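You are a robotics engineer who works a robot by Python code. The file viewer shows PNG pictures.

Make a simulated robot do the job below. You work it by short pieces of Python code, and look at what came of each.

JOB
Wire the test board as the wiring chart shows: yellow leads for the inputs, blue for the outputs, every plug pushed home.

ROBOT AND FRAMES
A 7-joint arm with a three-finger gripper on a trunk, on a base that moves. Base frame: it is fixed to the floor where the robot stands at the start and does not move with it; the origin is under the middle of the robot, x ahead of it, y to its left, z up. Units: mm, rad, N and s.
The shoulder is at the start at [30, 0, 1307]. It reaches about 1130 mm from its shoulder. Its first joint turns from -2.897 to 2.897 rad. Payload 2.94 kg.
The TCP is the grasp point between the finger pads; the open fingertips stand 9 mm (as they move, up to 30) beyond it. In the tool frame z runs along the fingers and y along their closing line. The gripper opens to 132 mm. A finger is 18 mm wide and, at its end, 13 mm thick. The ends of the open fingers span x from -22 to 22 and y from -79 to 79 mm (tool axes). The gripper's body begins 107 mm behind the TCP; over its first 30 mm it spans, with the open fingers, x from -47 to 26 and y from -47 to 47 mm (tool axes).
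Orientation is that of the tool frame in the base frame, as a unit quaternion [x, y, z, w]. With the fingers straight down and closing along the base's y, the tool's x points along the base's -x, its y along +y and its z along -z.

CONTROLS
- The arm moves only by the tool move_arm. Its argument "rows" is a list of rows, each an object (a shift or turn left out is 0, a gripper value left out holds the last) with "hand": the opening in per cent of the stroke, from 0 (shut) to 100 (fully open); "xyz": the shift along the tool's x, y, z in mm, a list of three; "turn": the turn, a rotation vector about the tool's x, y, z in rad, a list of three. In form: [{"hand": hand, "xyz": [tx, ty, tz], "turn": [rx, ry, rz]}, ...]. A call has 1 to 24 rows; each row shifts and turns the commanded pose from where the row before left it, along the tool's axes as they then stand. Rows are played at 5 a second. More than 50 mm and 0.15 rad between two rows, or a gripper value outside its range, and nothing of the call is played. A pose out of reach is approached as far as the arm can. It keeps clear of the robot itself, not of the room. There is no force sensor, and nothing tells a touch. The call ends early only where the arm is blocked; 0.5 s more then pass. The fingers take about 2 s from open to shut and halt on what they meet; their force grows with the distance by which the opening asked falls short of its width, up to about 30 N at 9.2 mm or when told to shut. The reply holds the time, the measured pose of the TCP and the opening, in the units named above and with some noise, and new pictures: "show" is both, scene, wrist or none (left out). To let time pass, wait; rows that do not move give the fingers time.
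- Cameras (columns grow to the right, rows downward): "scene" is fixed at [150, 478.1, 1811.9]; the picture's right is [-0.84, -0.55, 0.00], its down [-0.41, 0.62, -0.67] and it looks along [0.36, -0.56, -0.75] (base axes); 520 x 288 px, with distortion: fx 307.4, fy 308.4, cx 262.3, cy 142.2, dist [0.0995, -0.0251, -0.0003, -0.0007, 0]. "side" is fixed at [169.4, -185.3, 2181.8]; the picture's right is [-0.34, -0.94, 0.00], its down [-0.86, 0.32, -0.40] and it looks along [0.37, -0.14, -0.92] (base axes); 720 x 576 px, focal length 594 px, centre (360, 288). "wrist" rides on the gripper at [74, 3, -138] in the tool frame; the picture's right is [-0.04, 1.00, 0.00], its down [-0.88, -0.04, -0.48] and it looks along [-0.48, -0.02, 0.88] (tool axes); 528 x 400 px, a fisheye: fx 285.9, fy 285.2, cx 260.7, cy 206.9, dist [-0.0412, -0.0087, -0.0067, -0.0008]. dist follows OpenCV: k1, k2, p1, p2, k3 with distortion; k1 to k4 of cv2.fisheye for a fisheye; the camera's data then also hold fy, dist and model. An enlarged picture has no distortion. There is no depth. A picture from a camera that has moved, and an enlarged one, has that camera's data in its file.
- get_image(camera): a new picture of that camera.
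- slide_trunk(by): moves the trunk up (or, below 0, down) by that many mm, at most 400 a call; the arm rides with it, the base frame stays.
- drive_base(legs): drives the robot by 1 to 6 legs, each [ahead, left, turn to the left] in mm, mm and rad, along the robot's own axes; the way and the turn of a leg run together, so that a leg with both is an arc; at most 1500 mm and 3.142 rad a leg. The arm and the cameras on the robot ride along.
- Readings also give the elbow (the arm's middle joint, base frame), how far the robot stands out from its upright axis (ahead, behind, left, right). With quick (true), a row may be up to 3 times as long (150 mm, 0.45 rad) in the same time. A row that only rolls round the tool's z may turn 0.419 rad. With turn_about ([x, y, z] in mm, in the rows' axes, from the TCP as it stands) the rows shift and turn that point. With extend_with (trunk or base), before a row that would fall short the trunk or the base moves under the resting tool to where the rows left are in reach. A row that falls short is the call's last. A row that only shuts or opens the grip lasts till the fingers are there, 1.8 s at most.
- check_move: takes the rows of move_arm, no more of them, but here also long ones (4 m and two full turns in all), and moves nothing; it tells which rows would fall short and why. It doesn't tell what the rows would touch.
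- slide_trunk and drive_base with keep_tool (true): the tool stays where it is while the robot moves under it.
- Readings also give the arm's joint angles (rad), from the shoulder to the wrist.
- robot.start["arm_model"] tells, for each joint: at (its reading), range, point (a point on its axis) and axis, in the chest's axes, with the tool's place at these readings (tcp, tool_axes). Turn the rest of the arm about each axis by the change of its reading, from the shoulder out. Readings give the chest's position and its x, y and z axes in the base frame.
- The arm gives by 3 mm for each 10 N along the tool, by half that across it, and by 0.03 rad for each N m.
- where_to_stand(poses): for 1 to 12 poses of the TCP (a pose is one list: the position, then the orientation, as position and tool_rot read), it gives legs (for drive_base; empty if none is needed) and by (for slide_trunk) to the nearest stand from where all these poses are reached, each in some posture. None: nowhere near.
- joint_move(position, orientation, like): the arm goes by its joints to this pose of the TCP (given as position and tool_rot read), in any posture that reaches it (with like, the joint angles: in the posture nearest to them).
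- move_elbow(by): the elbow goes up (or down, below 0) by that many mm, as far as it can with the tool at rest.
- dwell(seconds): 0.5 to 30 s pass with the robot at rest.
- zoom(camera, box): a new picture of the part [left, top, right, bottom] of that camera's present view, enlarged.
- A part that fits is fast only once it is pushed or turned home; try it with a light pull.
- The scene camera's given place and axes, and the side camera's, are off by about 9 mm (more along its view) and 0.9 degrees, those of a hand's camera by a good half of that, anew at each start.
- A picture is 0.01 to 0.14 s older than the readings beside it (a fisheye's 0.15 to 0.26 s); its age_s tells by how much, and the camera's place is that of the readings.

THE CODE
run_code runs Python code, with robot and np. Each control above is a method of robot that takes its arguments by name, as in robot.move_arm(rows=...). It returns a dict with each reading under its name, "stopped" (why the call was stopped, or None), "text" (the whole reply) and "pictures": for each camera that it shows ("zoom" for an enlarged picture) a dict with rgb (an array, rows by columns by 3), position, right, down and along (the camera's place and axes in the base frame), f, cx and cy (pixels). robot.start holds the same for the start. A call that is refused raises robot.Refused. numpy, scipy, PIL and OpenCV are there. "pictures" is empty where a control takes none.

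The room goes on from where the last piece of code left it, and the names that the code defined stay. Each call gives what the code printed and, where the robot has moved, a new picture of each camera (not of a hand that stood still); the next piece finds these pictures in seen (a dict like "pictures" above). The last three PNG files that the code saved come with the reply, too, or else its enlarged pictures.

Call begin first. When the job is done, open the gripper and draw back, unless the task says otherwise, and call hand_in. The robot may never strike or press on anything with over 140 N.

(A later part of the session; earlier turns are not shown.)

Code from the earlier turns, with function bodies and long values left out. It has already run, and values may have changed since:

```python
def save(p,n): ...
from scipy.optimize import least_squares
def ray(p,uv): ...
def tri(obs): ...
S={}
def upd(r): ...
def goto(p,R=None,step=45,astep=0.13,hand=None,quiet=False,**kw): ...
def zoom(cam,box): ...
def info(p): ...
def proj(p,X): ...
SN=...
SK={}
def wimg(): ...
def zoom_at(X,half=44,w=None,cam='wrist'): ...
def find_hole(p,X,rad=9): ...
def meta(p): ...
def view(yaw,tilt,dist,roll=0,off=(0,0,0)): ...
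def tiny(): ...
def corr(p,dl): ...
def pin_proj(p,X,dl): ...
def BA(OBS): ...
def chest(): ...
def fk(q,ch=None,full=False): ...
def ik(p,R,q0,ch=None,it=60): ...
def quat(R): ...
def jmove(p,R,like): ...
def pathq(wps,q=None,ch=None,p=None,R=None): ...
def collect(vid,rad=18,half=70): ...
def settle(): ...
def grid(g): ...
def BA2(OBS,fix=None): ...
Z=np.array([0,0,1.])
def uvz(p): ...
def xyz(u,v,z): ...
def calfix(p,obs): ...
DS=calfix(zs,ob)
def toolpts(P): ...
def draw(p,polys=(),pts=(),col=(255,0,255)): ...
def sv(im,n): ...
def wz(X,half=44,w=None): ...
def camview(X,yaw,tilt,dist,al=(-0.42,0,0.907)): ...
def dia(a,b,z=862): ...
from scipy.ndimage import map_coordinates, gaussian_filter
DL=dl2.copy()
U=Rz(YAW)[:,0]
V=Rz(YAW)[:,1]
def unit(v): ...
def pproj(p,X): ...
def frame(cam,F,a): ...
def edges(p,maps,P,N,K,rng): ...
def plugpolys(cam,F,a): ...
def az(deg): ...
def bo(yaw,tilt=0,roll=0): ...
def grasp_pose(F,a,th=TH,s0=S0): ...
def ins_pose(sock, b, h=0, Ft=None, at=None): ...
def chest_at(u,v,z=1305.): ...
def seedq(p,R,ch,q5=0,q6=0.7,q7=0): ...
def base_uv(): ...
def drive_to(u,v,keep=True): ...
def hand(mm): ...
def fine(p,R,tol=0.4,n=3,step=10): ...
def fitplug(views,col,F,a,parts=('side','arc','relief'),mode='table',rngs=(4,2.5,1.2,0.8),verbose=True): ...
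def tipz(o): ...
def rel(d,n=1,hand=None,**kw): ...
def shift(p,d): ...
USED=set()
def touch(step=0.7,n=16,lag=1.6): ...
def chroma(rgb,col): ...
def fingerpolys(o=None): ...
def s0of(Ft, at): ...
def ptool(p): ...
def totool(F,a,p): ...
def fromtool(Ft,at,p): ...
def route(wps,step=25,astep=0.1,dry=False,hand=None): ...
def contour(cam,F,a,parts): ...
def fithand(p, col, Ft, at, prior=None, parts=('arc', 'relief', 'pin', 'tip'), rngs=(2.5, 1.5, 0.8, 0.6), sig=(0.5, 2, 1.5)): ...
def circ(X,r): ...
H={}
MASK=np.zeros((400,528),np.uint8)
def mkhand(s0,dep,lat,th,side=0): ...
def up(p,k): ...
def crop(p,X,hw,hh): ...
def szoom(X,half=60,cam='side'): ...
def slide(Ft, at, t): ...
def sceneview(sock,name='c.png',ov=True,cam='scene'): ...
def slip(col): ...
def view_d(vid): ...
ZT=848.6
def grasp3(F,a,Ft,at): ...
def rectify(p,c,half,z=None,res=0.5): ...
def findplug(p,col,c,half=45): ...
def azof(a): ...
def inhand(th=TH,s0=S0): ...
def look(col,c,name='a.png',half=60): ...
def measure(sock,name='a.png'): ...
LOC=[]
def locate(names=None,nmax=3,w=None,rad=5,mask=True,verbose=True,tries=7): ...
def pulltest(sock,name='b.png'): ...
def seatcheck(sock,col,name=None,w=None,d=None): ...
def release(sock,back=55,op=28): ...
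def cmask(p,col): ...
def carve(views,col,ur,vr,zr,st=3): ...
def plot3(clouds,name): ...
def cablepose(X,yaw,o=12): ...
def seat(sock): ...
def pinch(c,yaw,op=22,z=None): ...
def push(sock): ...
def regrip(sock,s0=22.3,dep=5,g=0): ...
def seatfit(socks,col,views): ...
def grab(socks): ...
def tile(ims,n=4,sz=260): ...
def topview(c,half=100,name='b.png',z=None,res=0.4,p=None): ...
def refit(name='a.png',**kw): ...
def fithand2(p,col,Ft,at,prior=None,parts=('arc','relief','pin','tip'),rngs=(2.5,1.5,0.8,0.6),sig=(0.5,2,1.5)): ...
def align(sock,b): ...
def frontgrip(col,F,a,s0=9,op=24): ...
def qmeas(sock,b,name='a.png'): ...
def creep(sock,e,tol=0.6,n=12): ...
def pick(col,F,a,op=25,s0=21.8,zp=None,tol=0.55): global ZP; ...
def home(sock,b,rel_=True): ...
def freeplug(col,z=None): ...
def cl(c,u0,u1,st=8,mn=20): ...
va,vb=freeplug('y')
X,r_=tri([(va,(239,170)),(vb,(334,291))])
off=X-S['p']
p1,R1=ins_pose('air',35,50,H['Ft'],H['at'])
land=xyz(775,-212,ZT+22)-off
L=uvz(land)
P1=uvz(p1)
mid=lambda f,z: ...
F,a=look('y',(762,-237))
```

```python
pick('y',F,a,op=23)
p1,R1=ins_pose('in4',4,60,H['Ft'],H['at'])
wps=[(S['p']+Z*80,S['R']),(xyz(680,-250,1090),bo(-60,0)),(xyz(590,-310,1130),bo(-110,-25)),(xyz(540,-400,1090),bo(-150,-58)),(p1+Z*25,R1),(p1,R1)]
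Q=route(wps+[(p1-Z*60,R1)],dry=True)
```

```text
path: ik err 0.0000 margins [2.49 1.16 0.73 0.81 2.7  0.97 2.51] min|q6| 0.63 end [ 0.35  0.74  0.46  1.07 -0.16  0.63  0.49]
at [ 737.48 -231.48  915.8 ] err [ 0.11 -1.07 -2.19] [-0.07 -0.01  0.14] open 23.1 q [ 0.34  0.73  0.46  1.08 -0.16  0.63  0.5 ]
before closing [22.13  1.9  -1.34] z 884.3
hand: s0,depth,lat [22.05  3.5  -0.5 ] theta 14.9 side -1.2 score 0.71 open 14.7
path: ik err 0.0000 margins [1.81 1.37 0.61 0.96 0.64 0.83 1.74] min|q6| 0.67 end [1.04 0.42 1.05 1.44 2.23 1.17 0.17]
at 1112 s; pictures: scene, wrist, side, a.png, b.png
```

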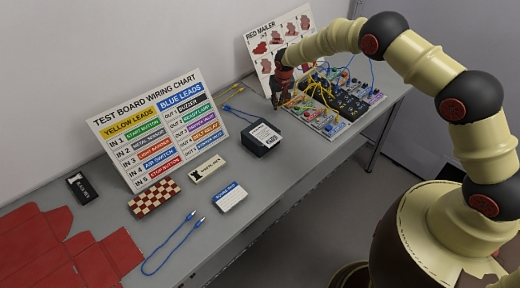

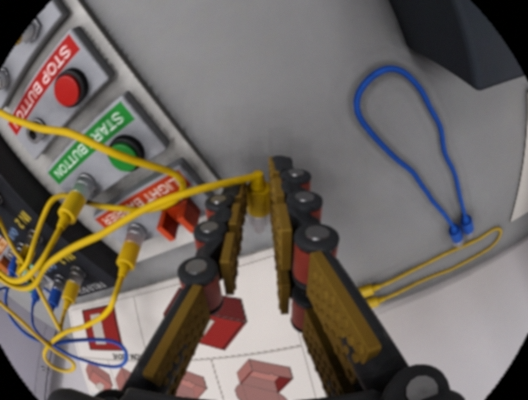

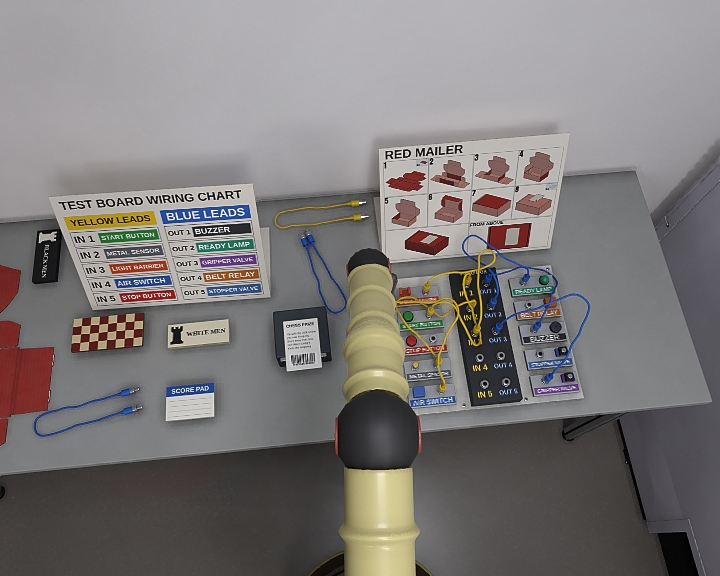

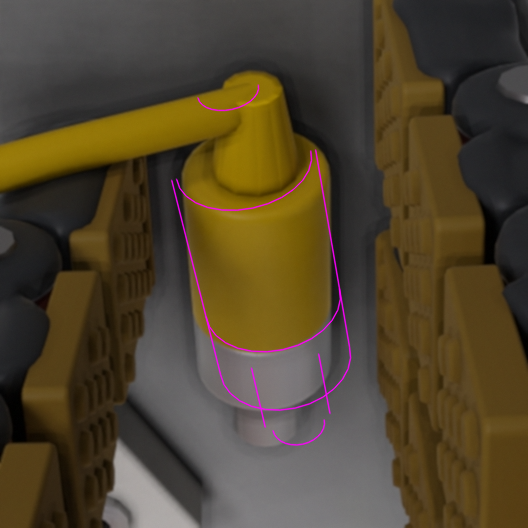

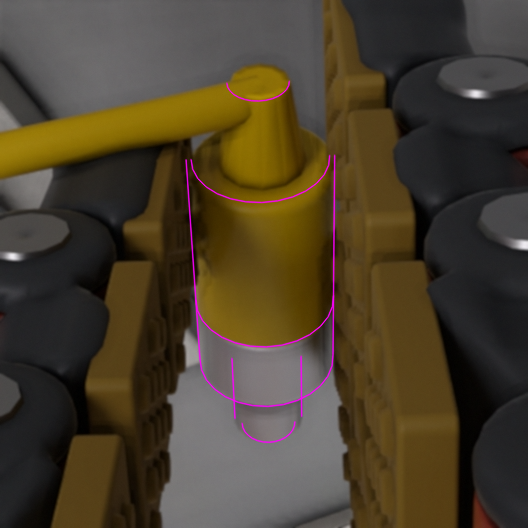

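```python
route(wps,step=20); settle(); refit('a.png')
save(szoom(xyz(600,-380,950),65,cam='scene'),'b.png'); save(szoom(xyz(600,-380,950),120,cam='side'),'c.png')
```

```text
path: ik err 0.0000 margins [1.81 1.37 0.64 0.96 0.66 0.83 1.74] min|q6| 0.67 end [1.05 0.28 1.01 1.54 2.2  1.12 0.23]
at [ 536.17 -440.16  985.2 ] err [ 0.98 -2.41  1.98] [ 0.24 -0.02  0.19] open 14.7 q [1.04 0.28 1.   1.56 2.22 1.13 0.21]
hand: s0,depth,lat [21.83  3.5  -0.53] theta 14.8 side -1.2 score 0.57 open 14.7
at 1121 s; pictures: scene, wrist, side, a.png, b.png, c.png
```

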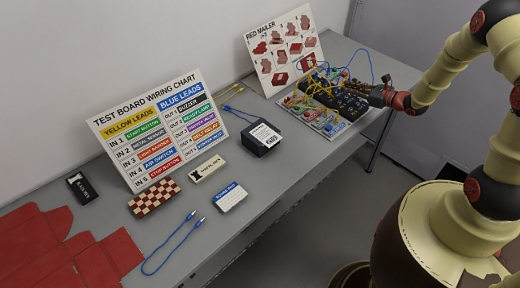

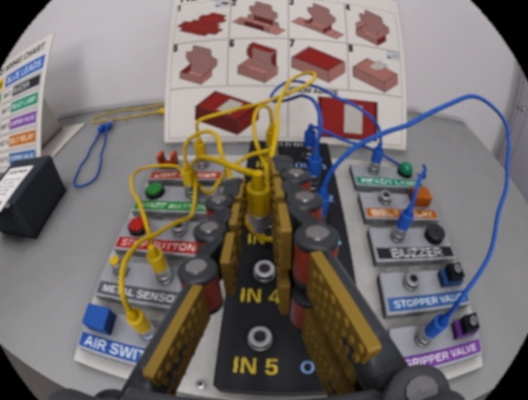

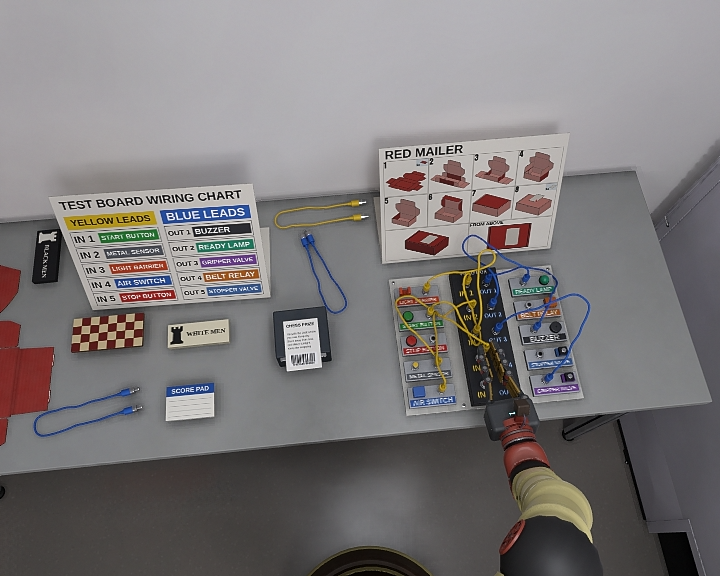

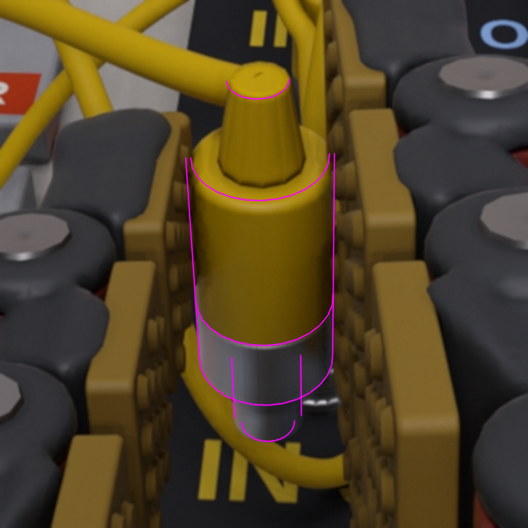

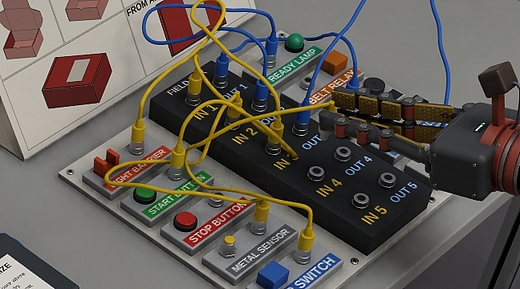

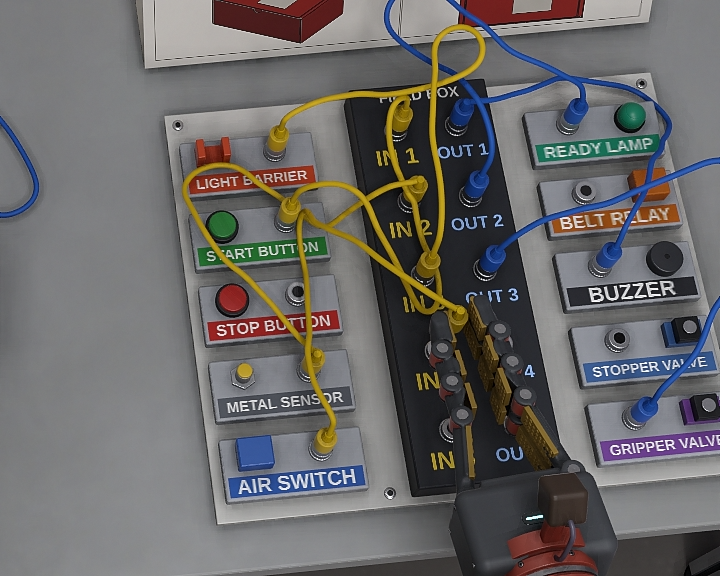

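```python
e=align('in4',4)
if H['ok']: print(home('in4',4))
save(szoom(xyz(600,-380,930),55,cam='scene'),'b.png')
```

```text
tip-socket [0.34 0.02 9.83] axis [ 0. -0. -1.] corr [-1.35  1.25  0.1 ] ['in4', 'stopper', 'stop', 0.16] slip 0.04 open 14.7
  tip-socket [ 0.07 -0.24  2.92] axis [ 0.  0. -1.] corr [-2.63  0.38 -0.66] ['stopper', 'stop', 'belt', 0.04] slip 0.04 open 14.7
  tip-socket [-0.29 -0.29  1.59] axis [-0.  0. -1.] corr [-1.34  0.9  -0.56] ['stopper', 'stop', 'belt', 0.03] slip 0.02 open 14.7
centred
cmd -3.5 depth -3.53 fwd -0.61 side -0.64 tilt 0.25 slip -0.06 open 14.3 ['stopper', 'stop', 'belt', 0.26]
cmd -11.0 depth -6.85 fwd -0.65 side -0.65 tilt 0.64 slip -0.06 open 14.3 ['stopper', 'stop', 'belt', 0.08]
cmd -16.0 depth -11.02 fwd -0.32 side -0.48 tilt 0.78 slip -0.09 open 14.3 ['stopper', 'stop', 'belt', 0.12]
in4 collar gap -0.24 ['in5', 'stopper', 'stop', 0.13]
True
at 1132 s; pictures: scene, wrist, side, a.png, c.png, b.png
```

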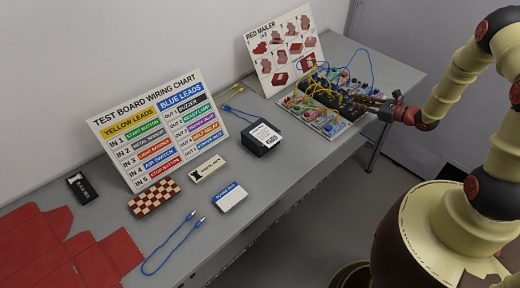

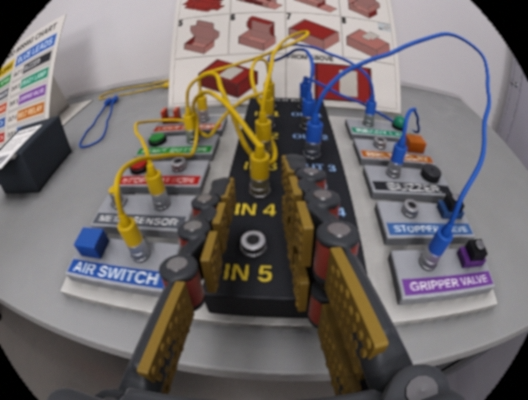

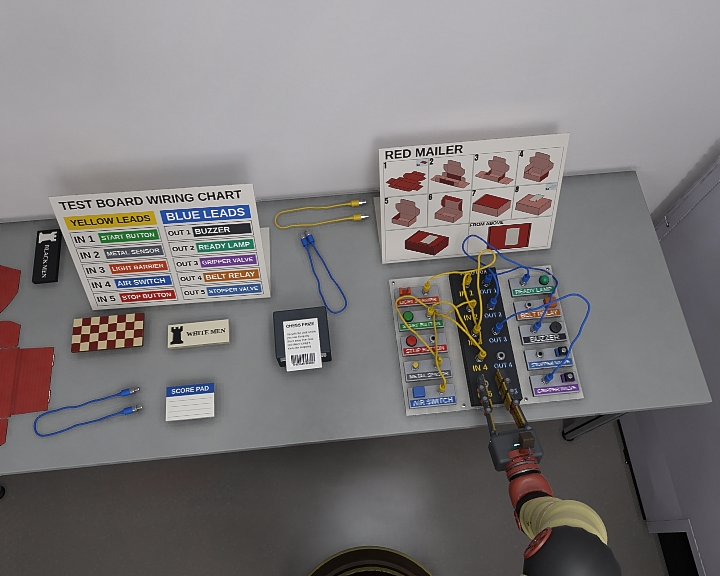

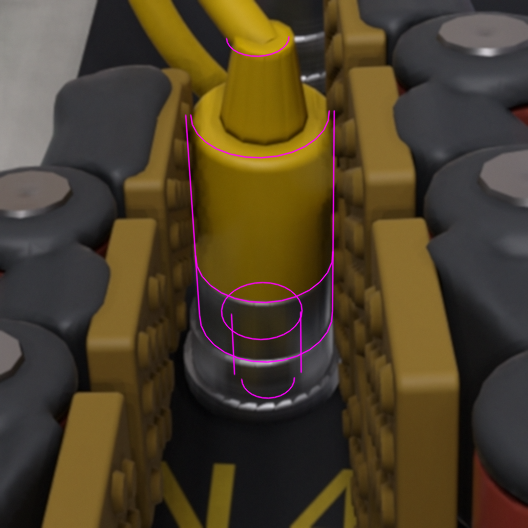

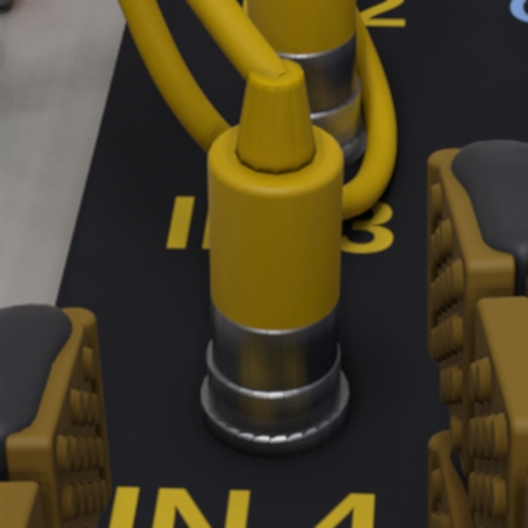

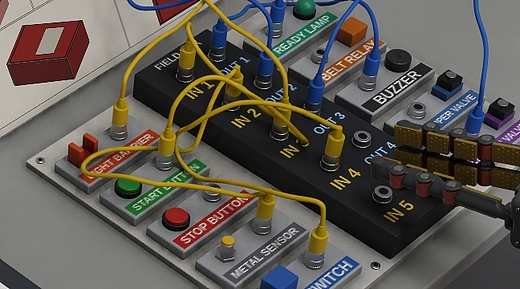

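```python
COL={n:('y' if n in('in1','in2','in3','in4','in5','light','start','stop','metal','air') else 'b') for n in SN}
ZOFF=-0.2
def plugray(n,w):
    X=SK[n]+Z*ZOFF; dist=np.linalg.norm(X-w['position']); p=wz(X+Z*12,max(22,286*24/dist),w)
    mp=(gaussian_filter(chroma(p['rgb'],COL[n]),0.7),None); r=unit(X+Z*10-p['position']); e1=unit(np.cross(r,Z)); e2=np.cross(r,e1); x=np.zeros(2)
    idx=list(range(0,5))+list(range(10,15))+list(range(22,34))
    con=lambda x:[k[idx] for k in contour(p['position'],X+e1*x[0]+e2*x[1],-Z,('side','arc'))]
    for rng in (4,2,1):
        xy,d,ok,sc_=edges(p,mp,*con(x),rng)
        if ok.sum()<14: return None
        res=lambda y:(((pproj(p,con(y)[0])-xy)*d).sum(1)/sc_)[ok]
        s=least_squares(res,x,loss='cauchy',f_scale=0.15*rng); x=s.x
    good=np.zeros(len(idx),bool); good[ok]=abs(s.fun)<0.3
    if good[:5].sum()<3 or good[5:10].sum()<3 or good[10:].sum()<8: return None
    return np.eye(3)-np.outer(r,r),-(e1*x[0]+e2*x[1]),r
def locate(names=None,nmax=4,w=None,rad=5,mask=True,verbose=True,tries=9,plugs=True,holes=True):
    w=w or corr(wimg(),DL); todo=[]; LOC.clear()
    for n in (names or SN):
        X=SK[n]+Z*(10 if n in USED else 0); u,v=proj(w,X)
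        if (plugs if n in USED else holes) and n!='in2' and 35<u<493 and 25<v<372 and (X-w['position'])@w['along']>30 and not(mask and S['o']<35 and MASK[int(v),int(u)]): todo.append(n)
    dist=lambda n:np.linalg.norm(SK[n]-w['position']); dirn=lambda n:unit(SK[n]-w['position']); ob=[]; k=0
    while todo and len(ob)<nmax and k<tries:
        n=min(todo,key=lambda n:dist(n)*(1.6 if n in USED else 1)*(1 if not ob else 1/(0.15+min(np.linalg.norm(dirn(n)-dirn(o[0])) for o in ob)**0.7)))
        todo.remove(n); k+=1
        if n in USED:
            r=plugray(n,w)
            if r: ob.append((n,r[0],r[1],0.4))
        else:
            p=wz(SK[n],max(22,286*16/dist(n)),w); b=find_hole(p,SK[n],rad)
            if b and 0.75<b[2]<1.2: o,d=ray(p,b[1]+0.5); ob.append((n,np.eye(3)-np.outer(d[0],d[0]),SK[n]-o,1.0))
    if len(ob)<1: print('locate: none'); return np.zeros(3)
    while True:
        A=sum(M*g for _,M,e,g in ob); b=sum(M@e*g for _,M,e,g in ob)
        d=np.linalg.solve(A+np.eye(3)*0.01,b); rs=[np.linalg.norm(M@(e-d)) for _,M,e,g in ob]
        if len(ob)>2 and max(rs)>0.6: ob.pop(int(np.argmax(rs)))
        else: break
    LOC.extend([o[0] for o in ob]+[round(float(max(rs)),2)])
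    if verbose: print('locate',LOC,uvz(d))
    return d
w=corr(wimg(),DL); d0=locate(w=w,plugs=False); locate(w=w,holes=False); locate(w=w)
for n in USED:
    u,v=proj(w,SK[n]+Z*10)
    if 35<u<493 and 25<v<372:
        r=plugray(n,w); print(n,None if r is None else uvz(r[0]@(r[1]-d0)))
```

```text
locate ['in5', 'stopper', 'stop', 'belt', 0.16] [-1.02  0.48  0.15]
locate ['air', 'gripper', 'in3', 'buzzer', 0.23] [-1.12  0.42  0.27]
locate ['in5', 'stopper', 'stop', 'air', 0.15] [-1.11  0.47  0.22]
metal [-0.07  0.25  0.1 ]
start None
out2 None
air [-0.11  0.17  0.04]
in4 [-0.01  0.48  0.05]
in2 None
out1 None
ready None
buzzer [ 0.05 -0.05  0.11]
light [0.11 0.2  0.39]
gripper [ 0.01 -0.1   0.09]
out3 [0.06 0.35 0.02]
in1 None
in3 [-0.02 -0.25 -0.06]
at 1132 s; pictures: 2863_zoom.png, 2864_zoom.png, 2865_zoom.png
```

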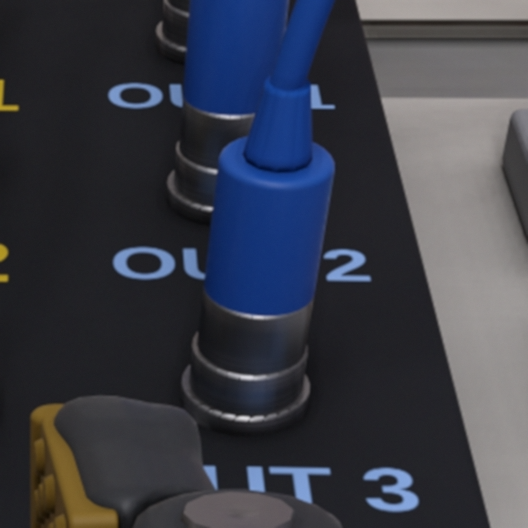

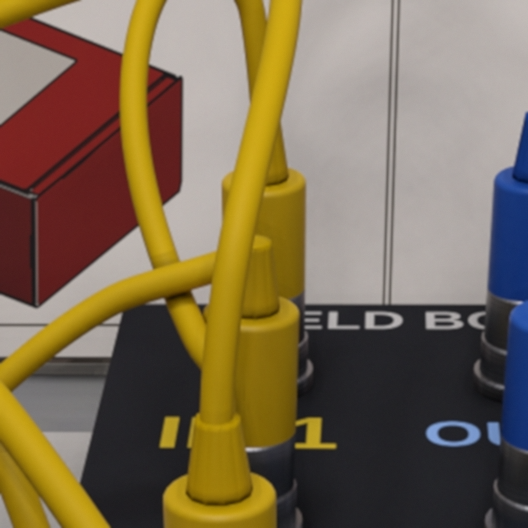

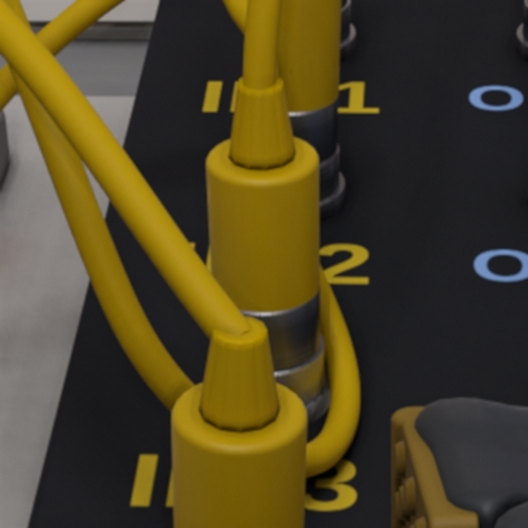

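```python
route([(S['p']+Z*50-U*25,S['R']),(xyz(455,-430,1130),bo(-165,-65)),(xyz(560,-280,1170),bo(-100,-30)),(xyz(680,-160,1160),bo(-20,0))])
drive_to(70,-170); settle()
route([(xyz(880,-120,1060),bo(15,0)),(xyz(925,-90,1010),bo(15,5))],hand=hand(50)); settle()
topview((880,-110),120,'b.png')
```

```text
path: ik err 0.0001 margins [1.67 1.45 0.62 0.74 0.78 0.68 1.9 ] min|q6| 0.99 end [ 0.28  0.57  0.27  1.02 -0.    1.27  0.32]
at [ 680.33 -160.   1159.2 ] err [-0.33  0.    0.8 ] [ 0.12 -0.4   0.26] open 28.4 q [ 0.29  0.56  0.27  1.05 -0.    1.27  0.33]
base [  70.16 -168.65] tool [ 681.88 -157.96 1159.4 ] [ 0.25  0.16  0.42  1.48 -0.    1.08  0.36]
path: ik err 0.0000 margins [2.62 1.13 0.69 0.73 2.84 0.79 2.72] min|q6| 1.08 end [ 0.17  0.93  0.24  0.76  0.02  1.12 -0.19]
at [ 926.06  -91.2  1009.4 ] err [-1.06  1.2   0.6 ] [-0.08 -0.07  0.13] open 50.5 q [ 0.17  0.91  0.24  0.79  0.02  1.11 -0.19]
at 1149 s; pictures: scene, wrist, side, b.png
```

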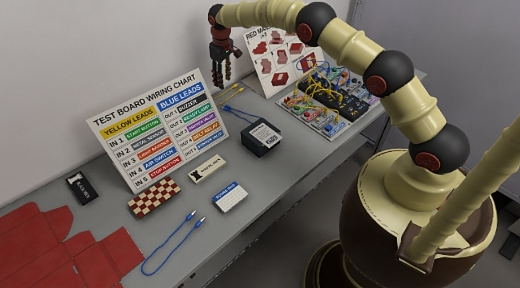

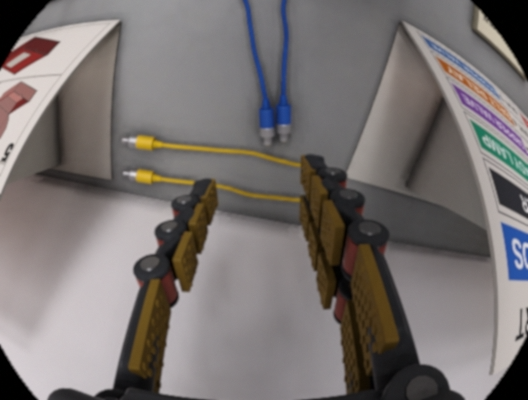

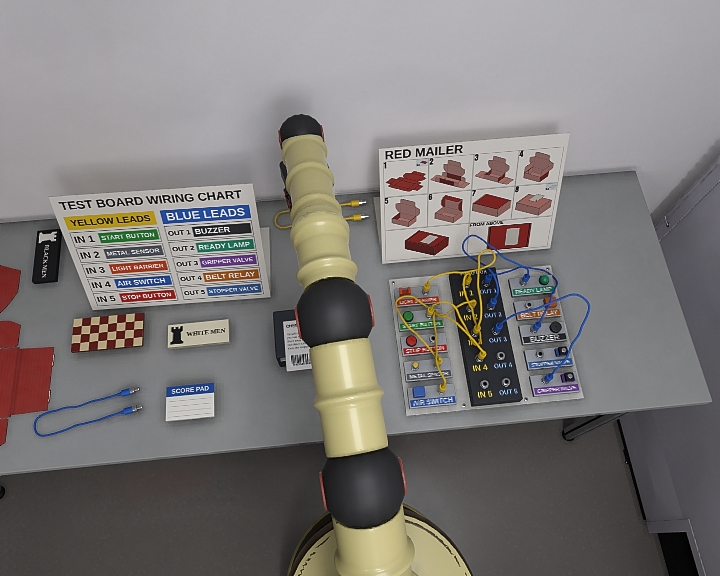

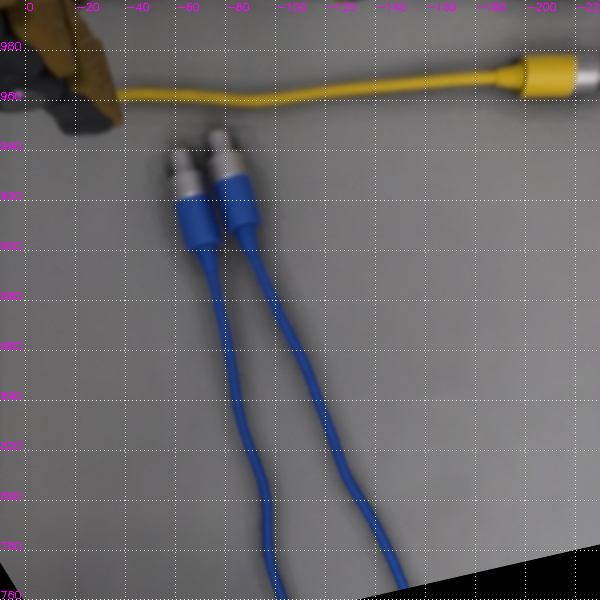

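```python
p,R=cablepose(xyz(835,-120.5,0),22,15); print(uvz(p))
route([(p+Z*60,R)],hand=hand(15)); goto(p+Z*10,R,step=15,quiet=True); settle(); save(wz(toolpts([0,0,32])[0],60),'a.png')
rel(Z*(p[2]-0.5-S['p'][2]),3); settle(); upd(robot.move_arm(rows=[{'hand':hand(2.5)}])); settle(); print(S['o'],uvz(S['p']))
goto(S['p']+Z*2-V*38-U*8,bo(5,0),step=8,quiet=True); settle()
upd(robot.move_arm(rows=[{'hand':hand(15)}])); rel(Z*60,4); goto(xyz(925,-120,1000),bo(10,5),hand=hand(30),quiet=True); settle(); topview((880,-110),120,'b.png')
```

```text
[ 834.17 -122.45  879.43]
path: ik err 0.0001 margins [2.66 1.22 0.76 0.85 2.85 0.96 2.67] min|q6| 0.93 end [ 0.2   0.74  0.42  1.05  0.    0.93 -0.33]
at [ 836.29 -123.28  937.8 ] err [-2.12  0.82  1.63] [-0.02  0.23 -0.21] open 15.1 q [ 0.2   0.74  0.42  1.05  0.    0.93 -0.34]
3.6 [ 831.67 -121.76  878.4 ]
at 1163 s; pictures: scene, wrist, side, a.png, b.png
```

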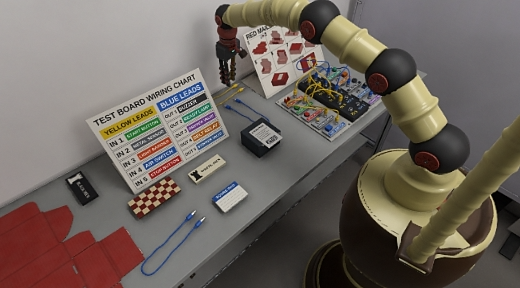

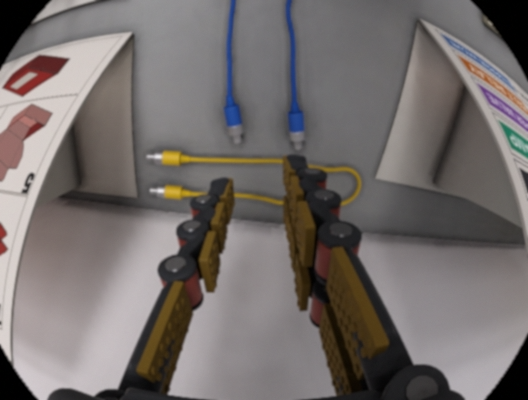

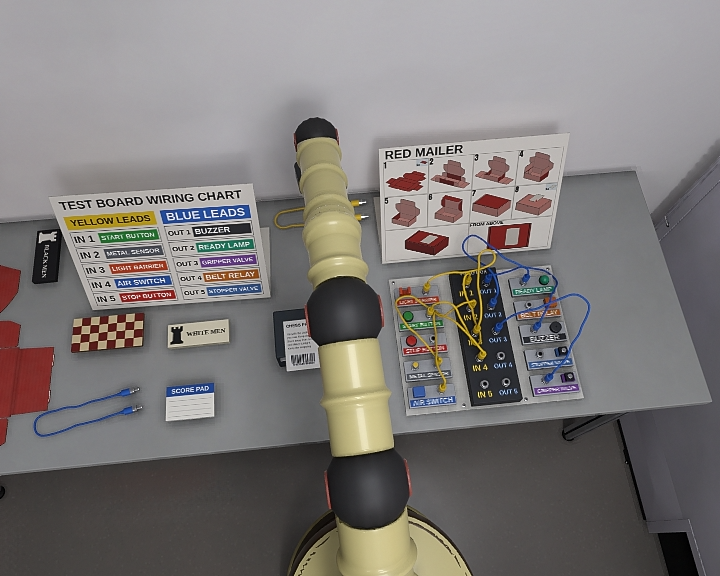

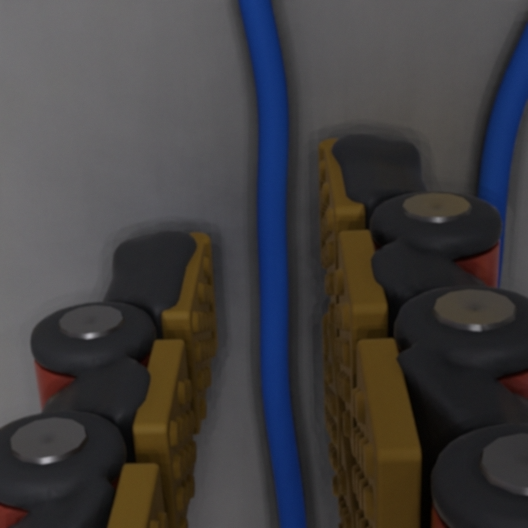

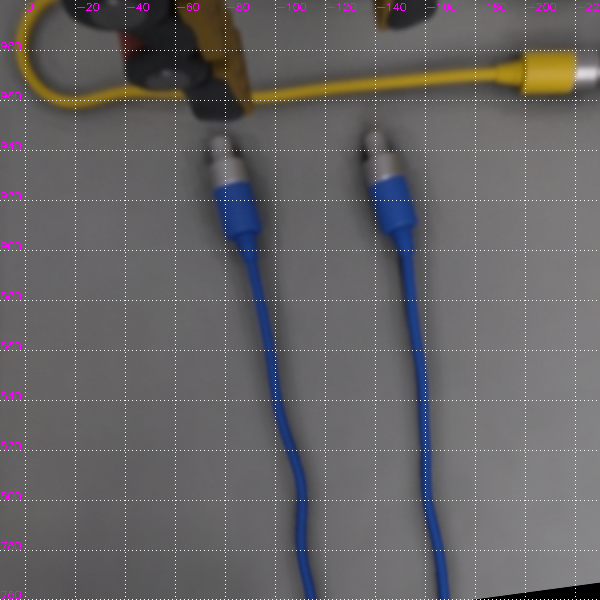

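```python
F,a=look('b',(918,-147)); pick('b',F,a)
wps=[(xyz(870,-150,1020),bo(12,10)),(xyz(820,-150,1200),bo(5,0)),(xyz(760,-170,1360),bo(0,-5))]
route(wps,step=20); settle(); save(szoom(xyz(780,-170,1050),110,cam='scene'),'a.png'); HF=(H['Ft'].copy(),H['at'].copy())
```

```text
fit [ 933.61 -142.04  856.  ] az 16.4 el 0.0 n 44 med res 0.04
path: ik err 0.0001 margins [2.59 1.21 0.78 0.85 2.73 1.08 2.61] min|q6| 0.65 end [ 0.27  0.78  0.45  1.01  0.13  0.65 -0.39]
at [ 906.86 -151.13  914.7 ] err [-2.34 -1.01 -1.09] [-0.05  0.17 -0.13] open 24.7 q [ 0.27  0.78  0.45  1.    0.13  0.65 -0.39]
before closing [22.97  1.91  0.03] z 884.3
before closing [22.43  1.9   0.83] z 883.6
before closing [21.5   1.9  -0.61] z 884.5
hand: s0,depth,lat [21.02  3.5  -0.2 ] theta 15.6 side 0.3 score 0.40 open 14.8
path: ik err 0.0000 margins [2.59 1.33 0.55 0.88 2.77 0.29 2.67] min|q6| 0.71 end [ 0.27  0.5   0.1   0.91  0.    1.72 -0.01]
at [ 757.96 -168.03 1360.6 ] err [ 2.04 -1.97 -0.6 ] [-0.09 -0.07 -0.27] open 14.8 q [ 0.26  0.49  0.1   0.92  0.    1.72 -0.01]
at 1185 s; pictures: scene, wrist, side, b.png, a.png
```

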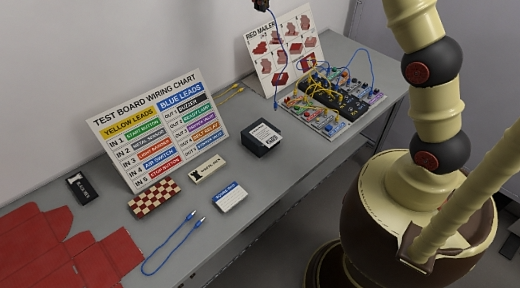

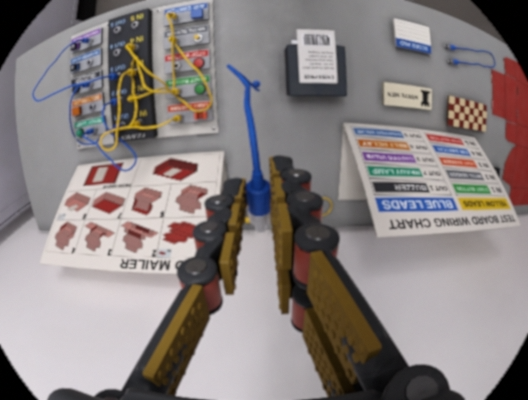

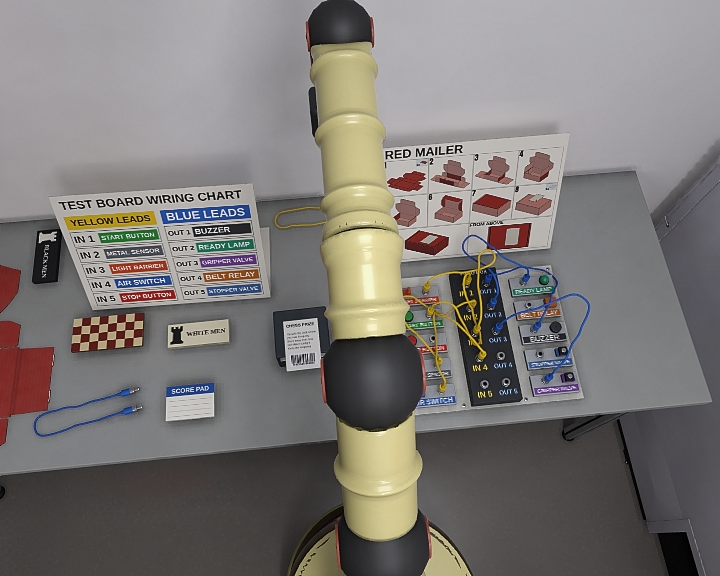

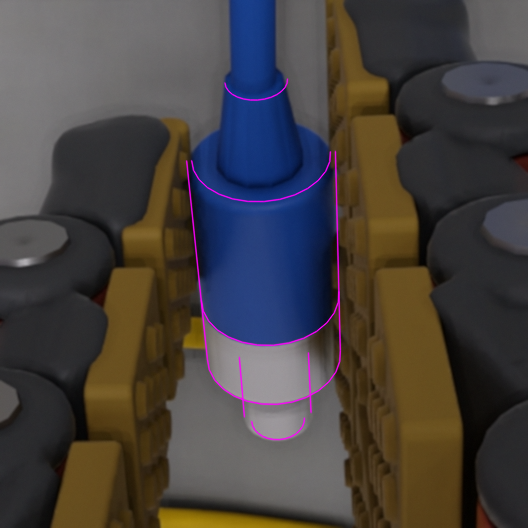

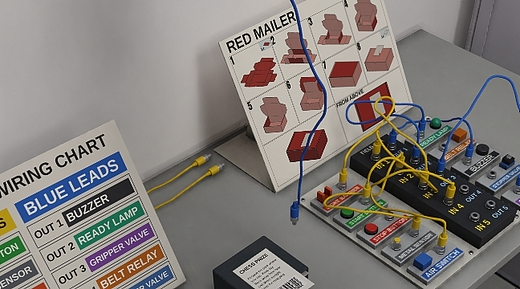

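```python
upd(robot.slide_trunk(by=170)); drive_to(60,-740,keep=False); settle()
Rl=ins_pose('belt',30,45,H['Ft'],H['at'])[1]; p1,R1=ins_pose('belt',88,50,H['Ft'],H['at'])
wps=[(xyz(750,-780,1515),bo(-50,-15)),(xyz(770,-810,1505),bo(-110,-40)),(xyz(790,-830,1495),Rl)]
Q=route(wps,dry=True); print(uvz(S['r']['elbow']))
w=corr(wimg(),DL); save(w,'a.png')
```

```text
base [  55.81 -740.49] tool [ 746.06 -736.47 1531.6 ] [ 0.26  0.49  0.1   0.92  0.    1.72 -0.01]
path: ik err 0.0000 margins [2.14 1.45 0.52 0.79 1.19 0.17 1.56] min|q6| 0.94 end [0.71 0.04 0.5  1.62 1.67 0.94 1.03]
[ 351.89 -734.16 1734.3 ]
at 1195 s; pictures: scene, wrist, side, a.png
```

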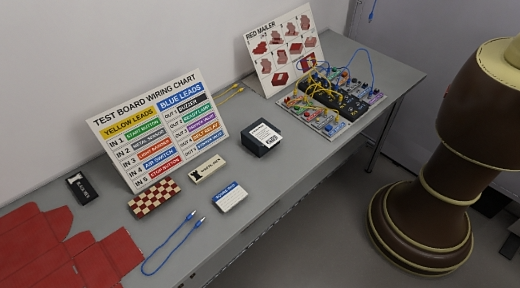

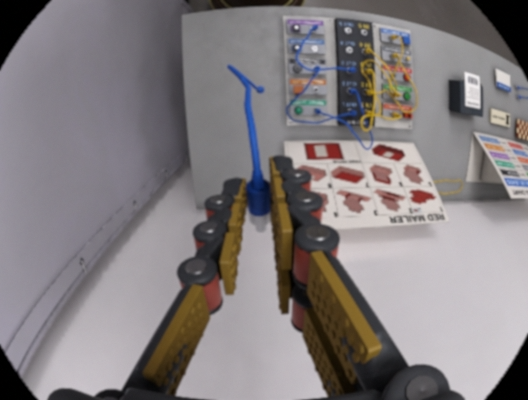

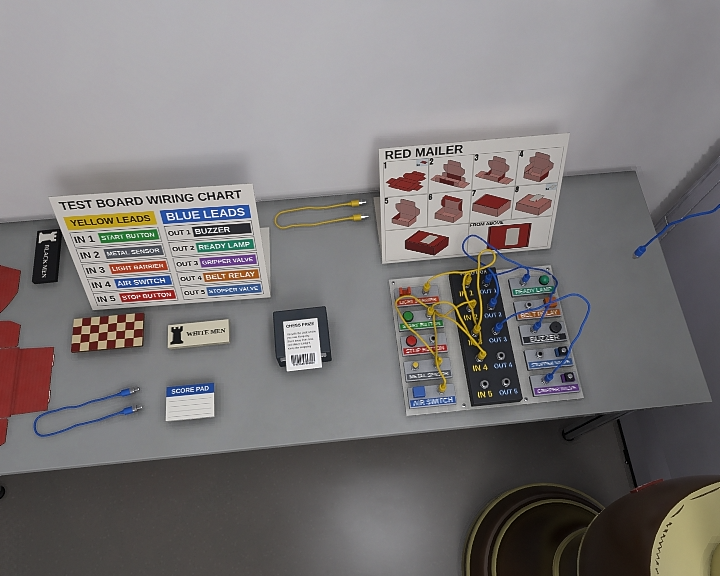

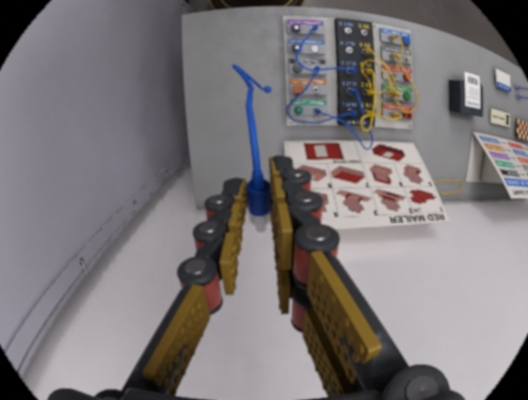

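```python
for px in [(60,315),(120,240)]:
    o,d=ray(w,px); d=d[0]; t=(1040-o@U)/(d@U); print(uvz(o+t*d))
sdp=corr(seen['side'],DS)
for px in [(617,420),(635,495)]:
    o,d=ray(sdp,px); d=d[0]; print(uvz(o-o[2]/d[2]*d))
```

```text
[ 1040.   -1154.12  1364.2 ]
[ 1040.   -1141.82  1045.72]
[  526.46 -1113.13     0.  ]
[  267.75 -1106.18     0.  ]
at 1195 s; pictures: none, as the robot has not moved
```

```python
wps=[(xyz(750,-770,1515),bo(-50,-15)),(xyz(770,-795,1505),bo(-110,-40)),(xyz(780,-815,1495),Rl)]
route(wps,astep=0.08); upd(robot.slide_trunk(by=-170)); upd(robot.dwell(seconds=1.5)); print(uvz(S['p']),uvz(S['r']['elbow']))
va=szoom(xyz(820,-790,1030),70,cam='scene'); vb=szoom(xyz(820,-790,1030),110,cam='side'); save(va,'a.png'); save(vb,'b.png')
```

```text
path: ik err 0.0000 margins [2.16 1.46 0.52 0.8  1.17 0.18 1.55] min|q6| 0.92 end [0.69 0.   0.52 1.66 1.69 0.92 1.02]
at [ 779.19 -813.29 1497.5 ] err [ 0.81 -1.71 -2.5 ] [0.21 0.03 0.16] open 14.8 q [ 0.68 -0.01  0.52  1.66  1.7   0.92  1.01]
[ 779.03 -814.26 1325.8 ] [ 219.5  -788.25 1602.9 ]
at 1210 s; pictures: scene, wrist, side, a.png, b.png
```

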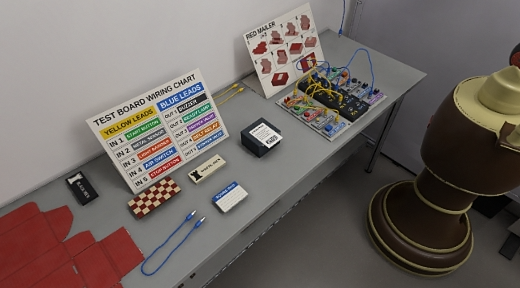

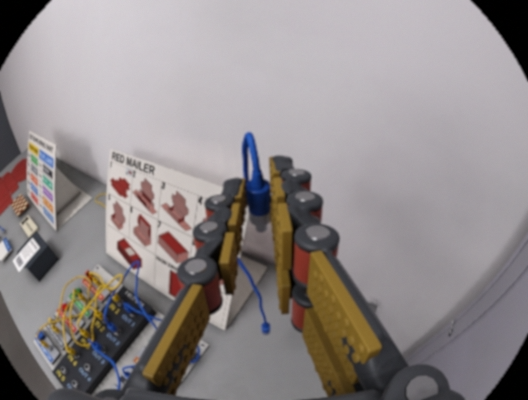

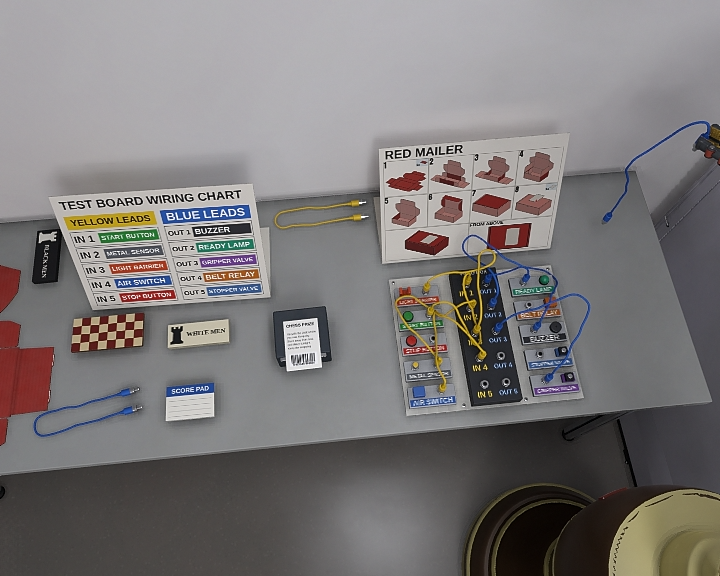

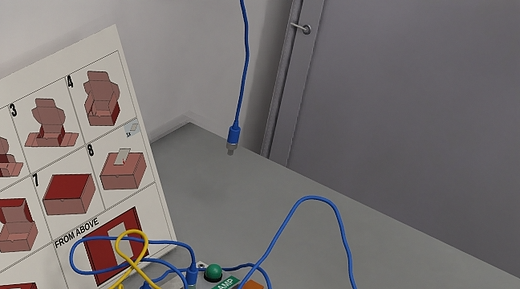

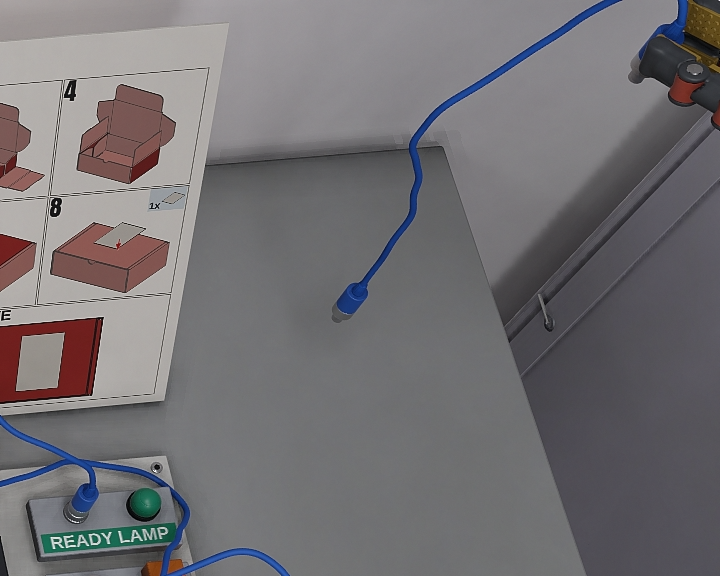

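```python
X,r_=tri([(va,(232,141)),(vb,(347,306))]); off=X-S['p']; print(uvz(X),r_,uvz(off))
RB=lambda b:ins_pose('belt',b,45,H['Ft'],H['at'])[1]
zl=ZT+22-off[2]
wps=[(xyz(830,-870,zl+50),RB(14)),(xyz(830,-870,zl),RB(14)),(xyz(785,-800,zl-65),RB(45)),(xyz(730,-720,1085),RB(80))]
Q=route(wps+[(xyz(695,-660,1010),R1),(p1,R1),(p1-Z*50,R1)],dry=True)
```

```text
[ 841.47 -773.52  970.09] [0.25368402632704307, 0.25368402632725623] [  62.45   40.75 -355.71]
path: ik err 0.0001 margins [2.15 1.28 0.93 0.93 0.75 0.5  2.05] min|q6| 0.70 end [0.49 0.78 0.73 1.19 1.27 1.41 0.45]
at 1210 s; pictures: none, as the robot has not moved
```

```python
route(wps[:1],step=15); upd(robot.dwell(seconds=1.0)); route(wps[1:],step=12,astep=0.06); settle()
save(szoom(xyz(760,-720,950),130,cam='side'),'a.png'); save(szoom(xyz(760,-720,980),70,cam='scene'),'b.png'); print(uvz(S['r']['elbow']))
```

```text
path: ik err 0.0000 margins [2.19 1.48 1.01 0.93 0.84 1.17 2.05] min|q6| 0.70 end [0.65 0.05 0.62 1.58 2.02 0.7  0.82]
at [ 830.32 -870.3  1275.1 ] err [-0.32  0.3   1.21] [-0.22 -0.22 -0.44] open 14.8 q [0.65 0.05 0.62 1.58 2.01 0.7  0.83]
path: ik err 0.0001 margins [2.15 1.5  0.97 1.   0.75 0.5  2.24] min|q6| 0.74 end [0.64 0.56 0.61 1.25 1.23 1.51 0.7 ]
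at [ 729.67 -717.71 1085.3 ] err [ 0.33 -2.29 -0.3 ] [0.17 0.03 0.55] open 14.8 q [0.64 0.54 0.62 1.27 1.24 1.5  0.7 ]
[ 401.99 -857.34 1448.6 ]
at 1220 s; pictures: scene, wrist, side, a.png, b.png
```

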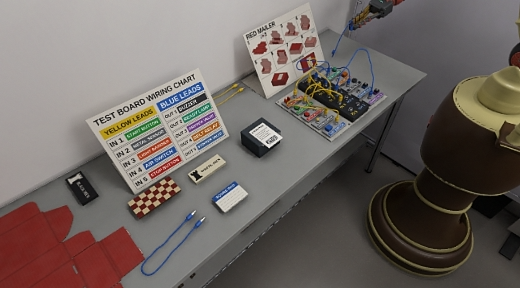

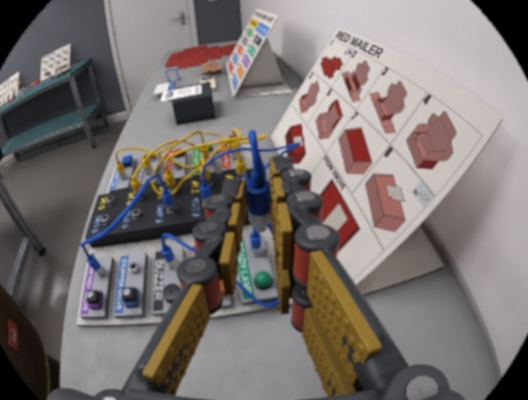

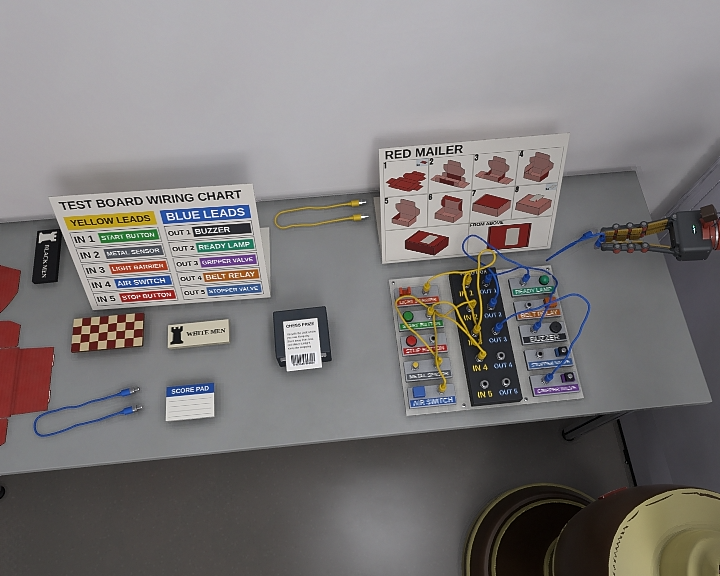

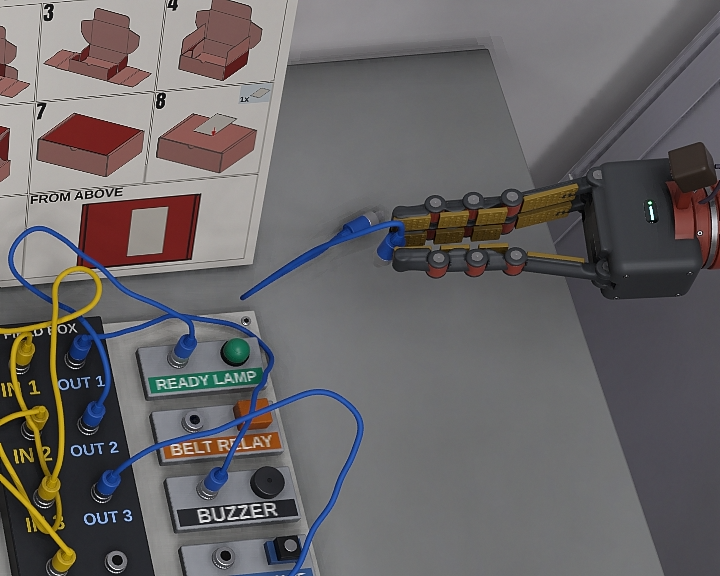

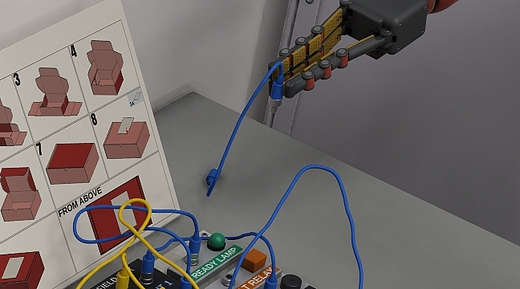

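```python
route([(xyz(715,-745,1020),RB(85)),(xyz(705,-750,965),R1)],step=12); settle()
save(szoom(xyz(760,-720,900),130,cam='side'),'a.png')
route([(xyz(690,-680,965),R1),(p1,R1)],step=12); settle(); refit('c.png')
save(szoom(xyz(740,-680,900),130,cam='side'),'b.png')
```

```text
path: ik err 0.0000 margins [2.18 1.25 1.04 1.05 1.68 0.43 2.34] min|q6| 1.53 end [0.68 0.81 0.62 1.08 1.09 1.57 0.57]
at [ 706.76 -751.14  966.4 ] err [-1.76  1.14 -1.4 ] [ 0.01  0.53 -0.08] open 14.8 q [0.69 0.81 0.61 1.1  1.09 1.57 0.56]
path: ik err 0.0000 margins [2.22 1.29 0.94 1.11 1.59 0.47 2.46] min|q6| 1.42 end [0.49 0.67 0.72 1.26 1.27 1.42 0.48]
at [ 681.08 -610.75  958.1 ] err [-0.07  1.    0.35] [-0.07 -0.02  0.11] open 14.8 q [0.49 0.67 0.72 1.28 1.27 1.42 0.48]
hand: s0,depth,lat [20.89  3.49 -0.34] theta 15.3 side 1.1 score 0.47 open 14.8
at 1228 s; pictures: scene, wrist, side, a.png, c.png, b.png
```

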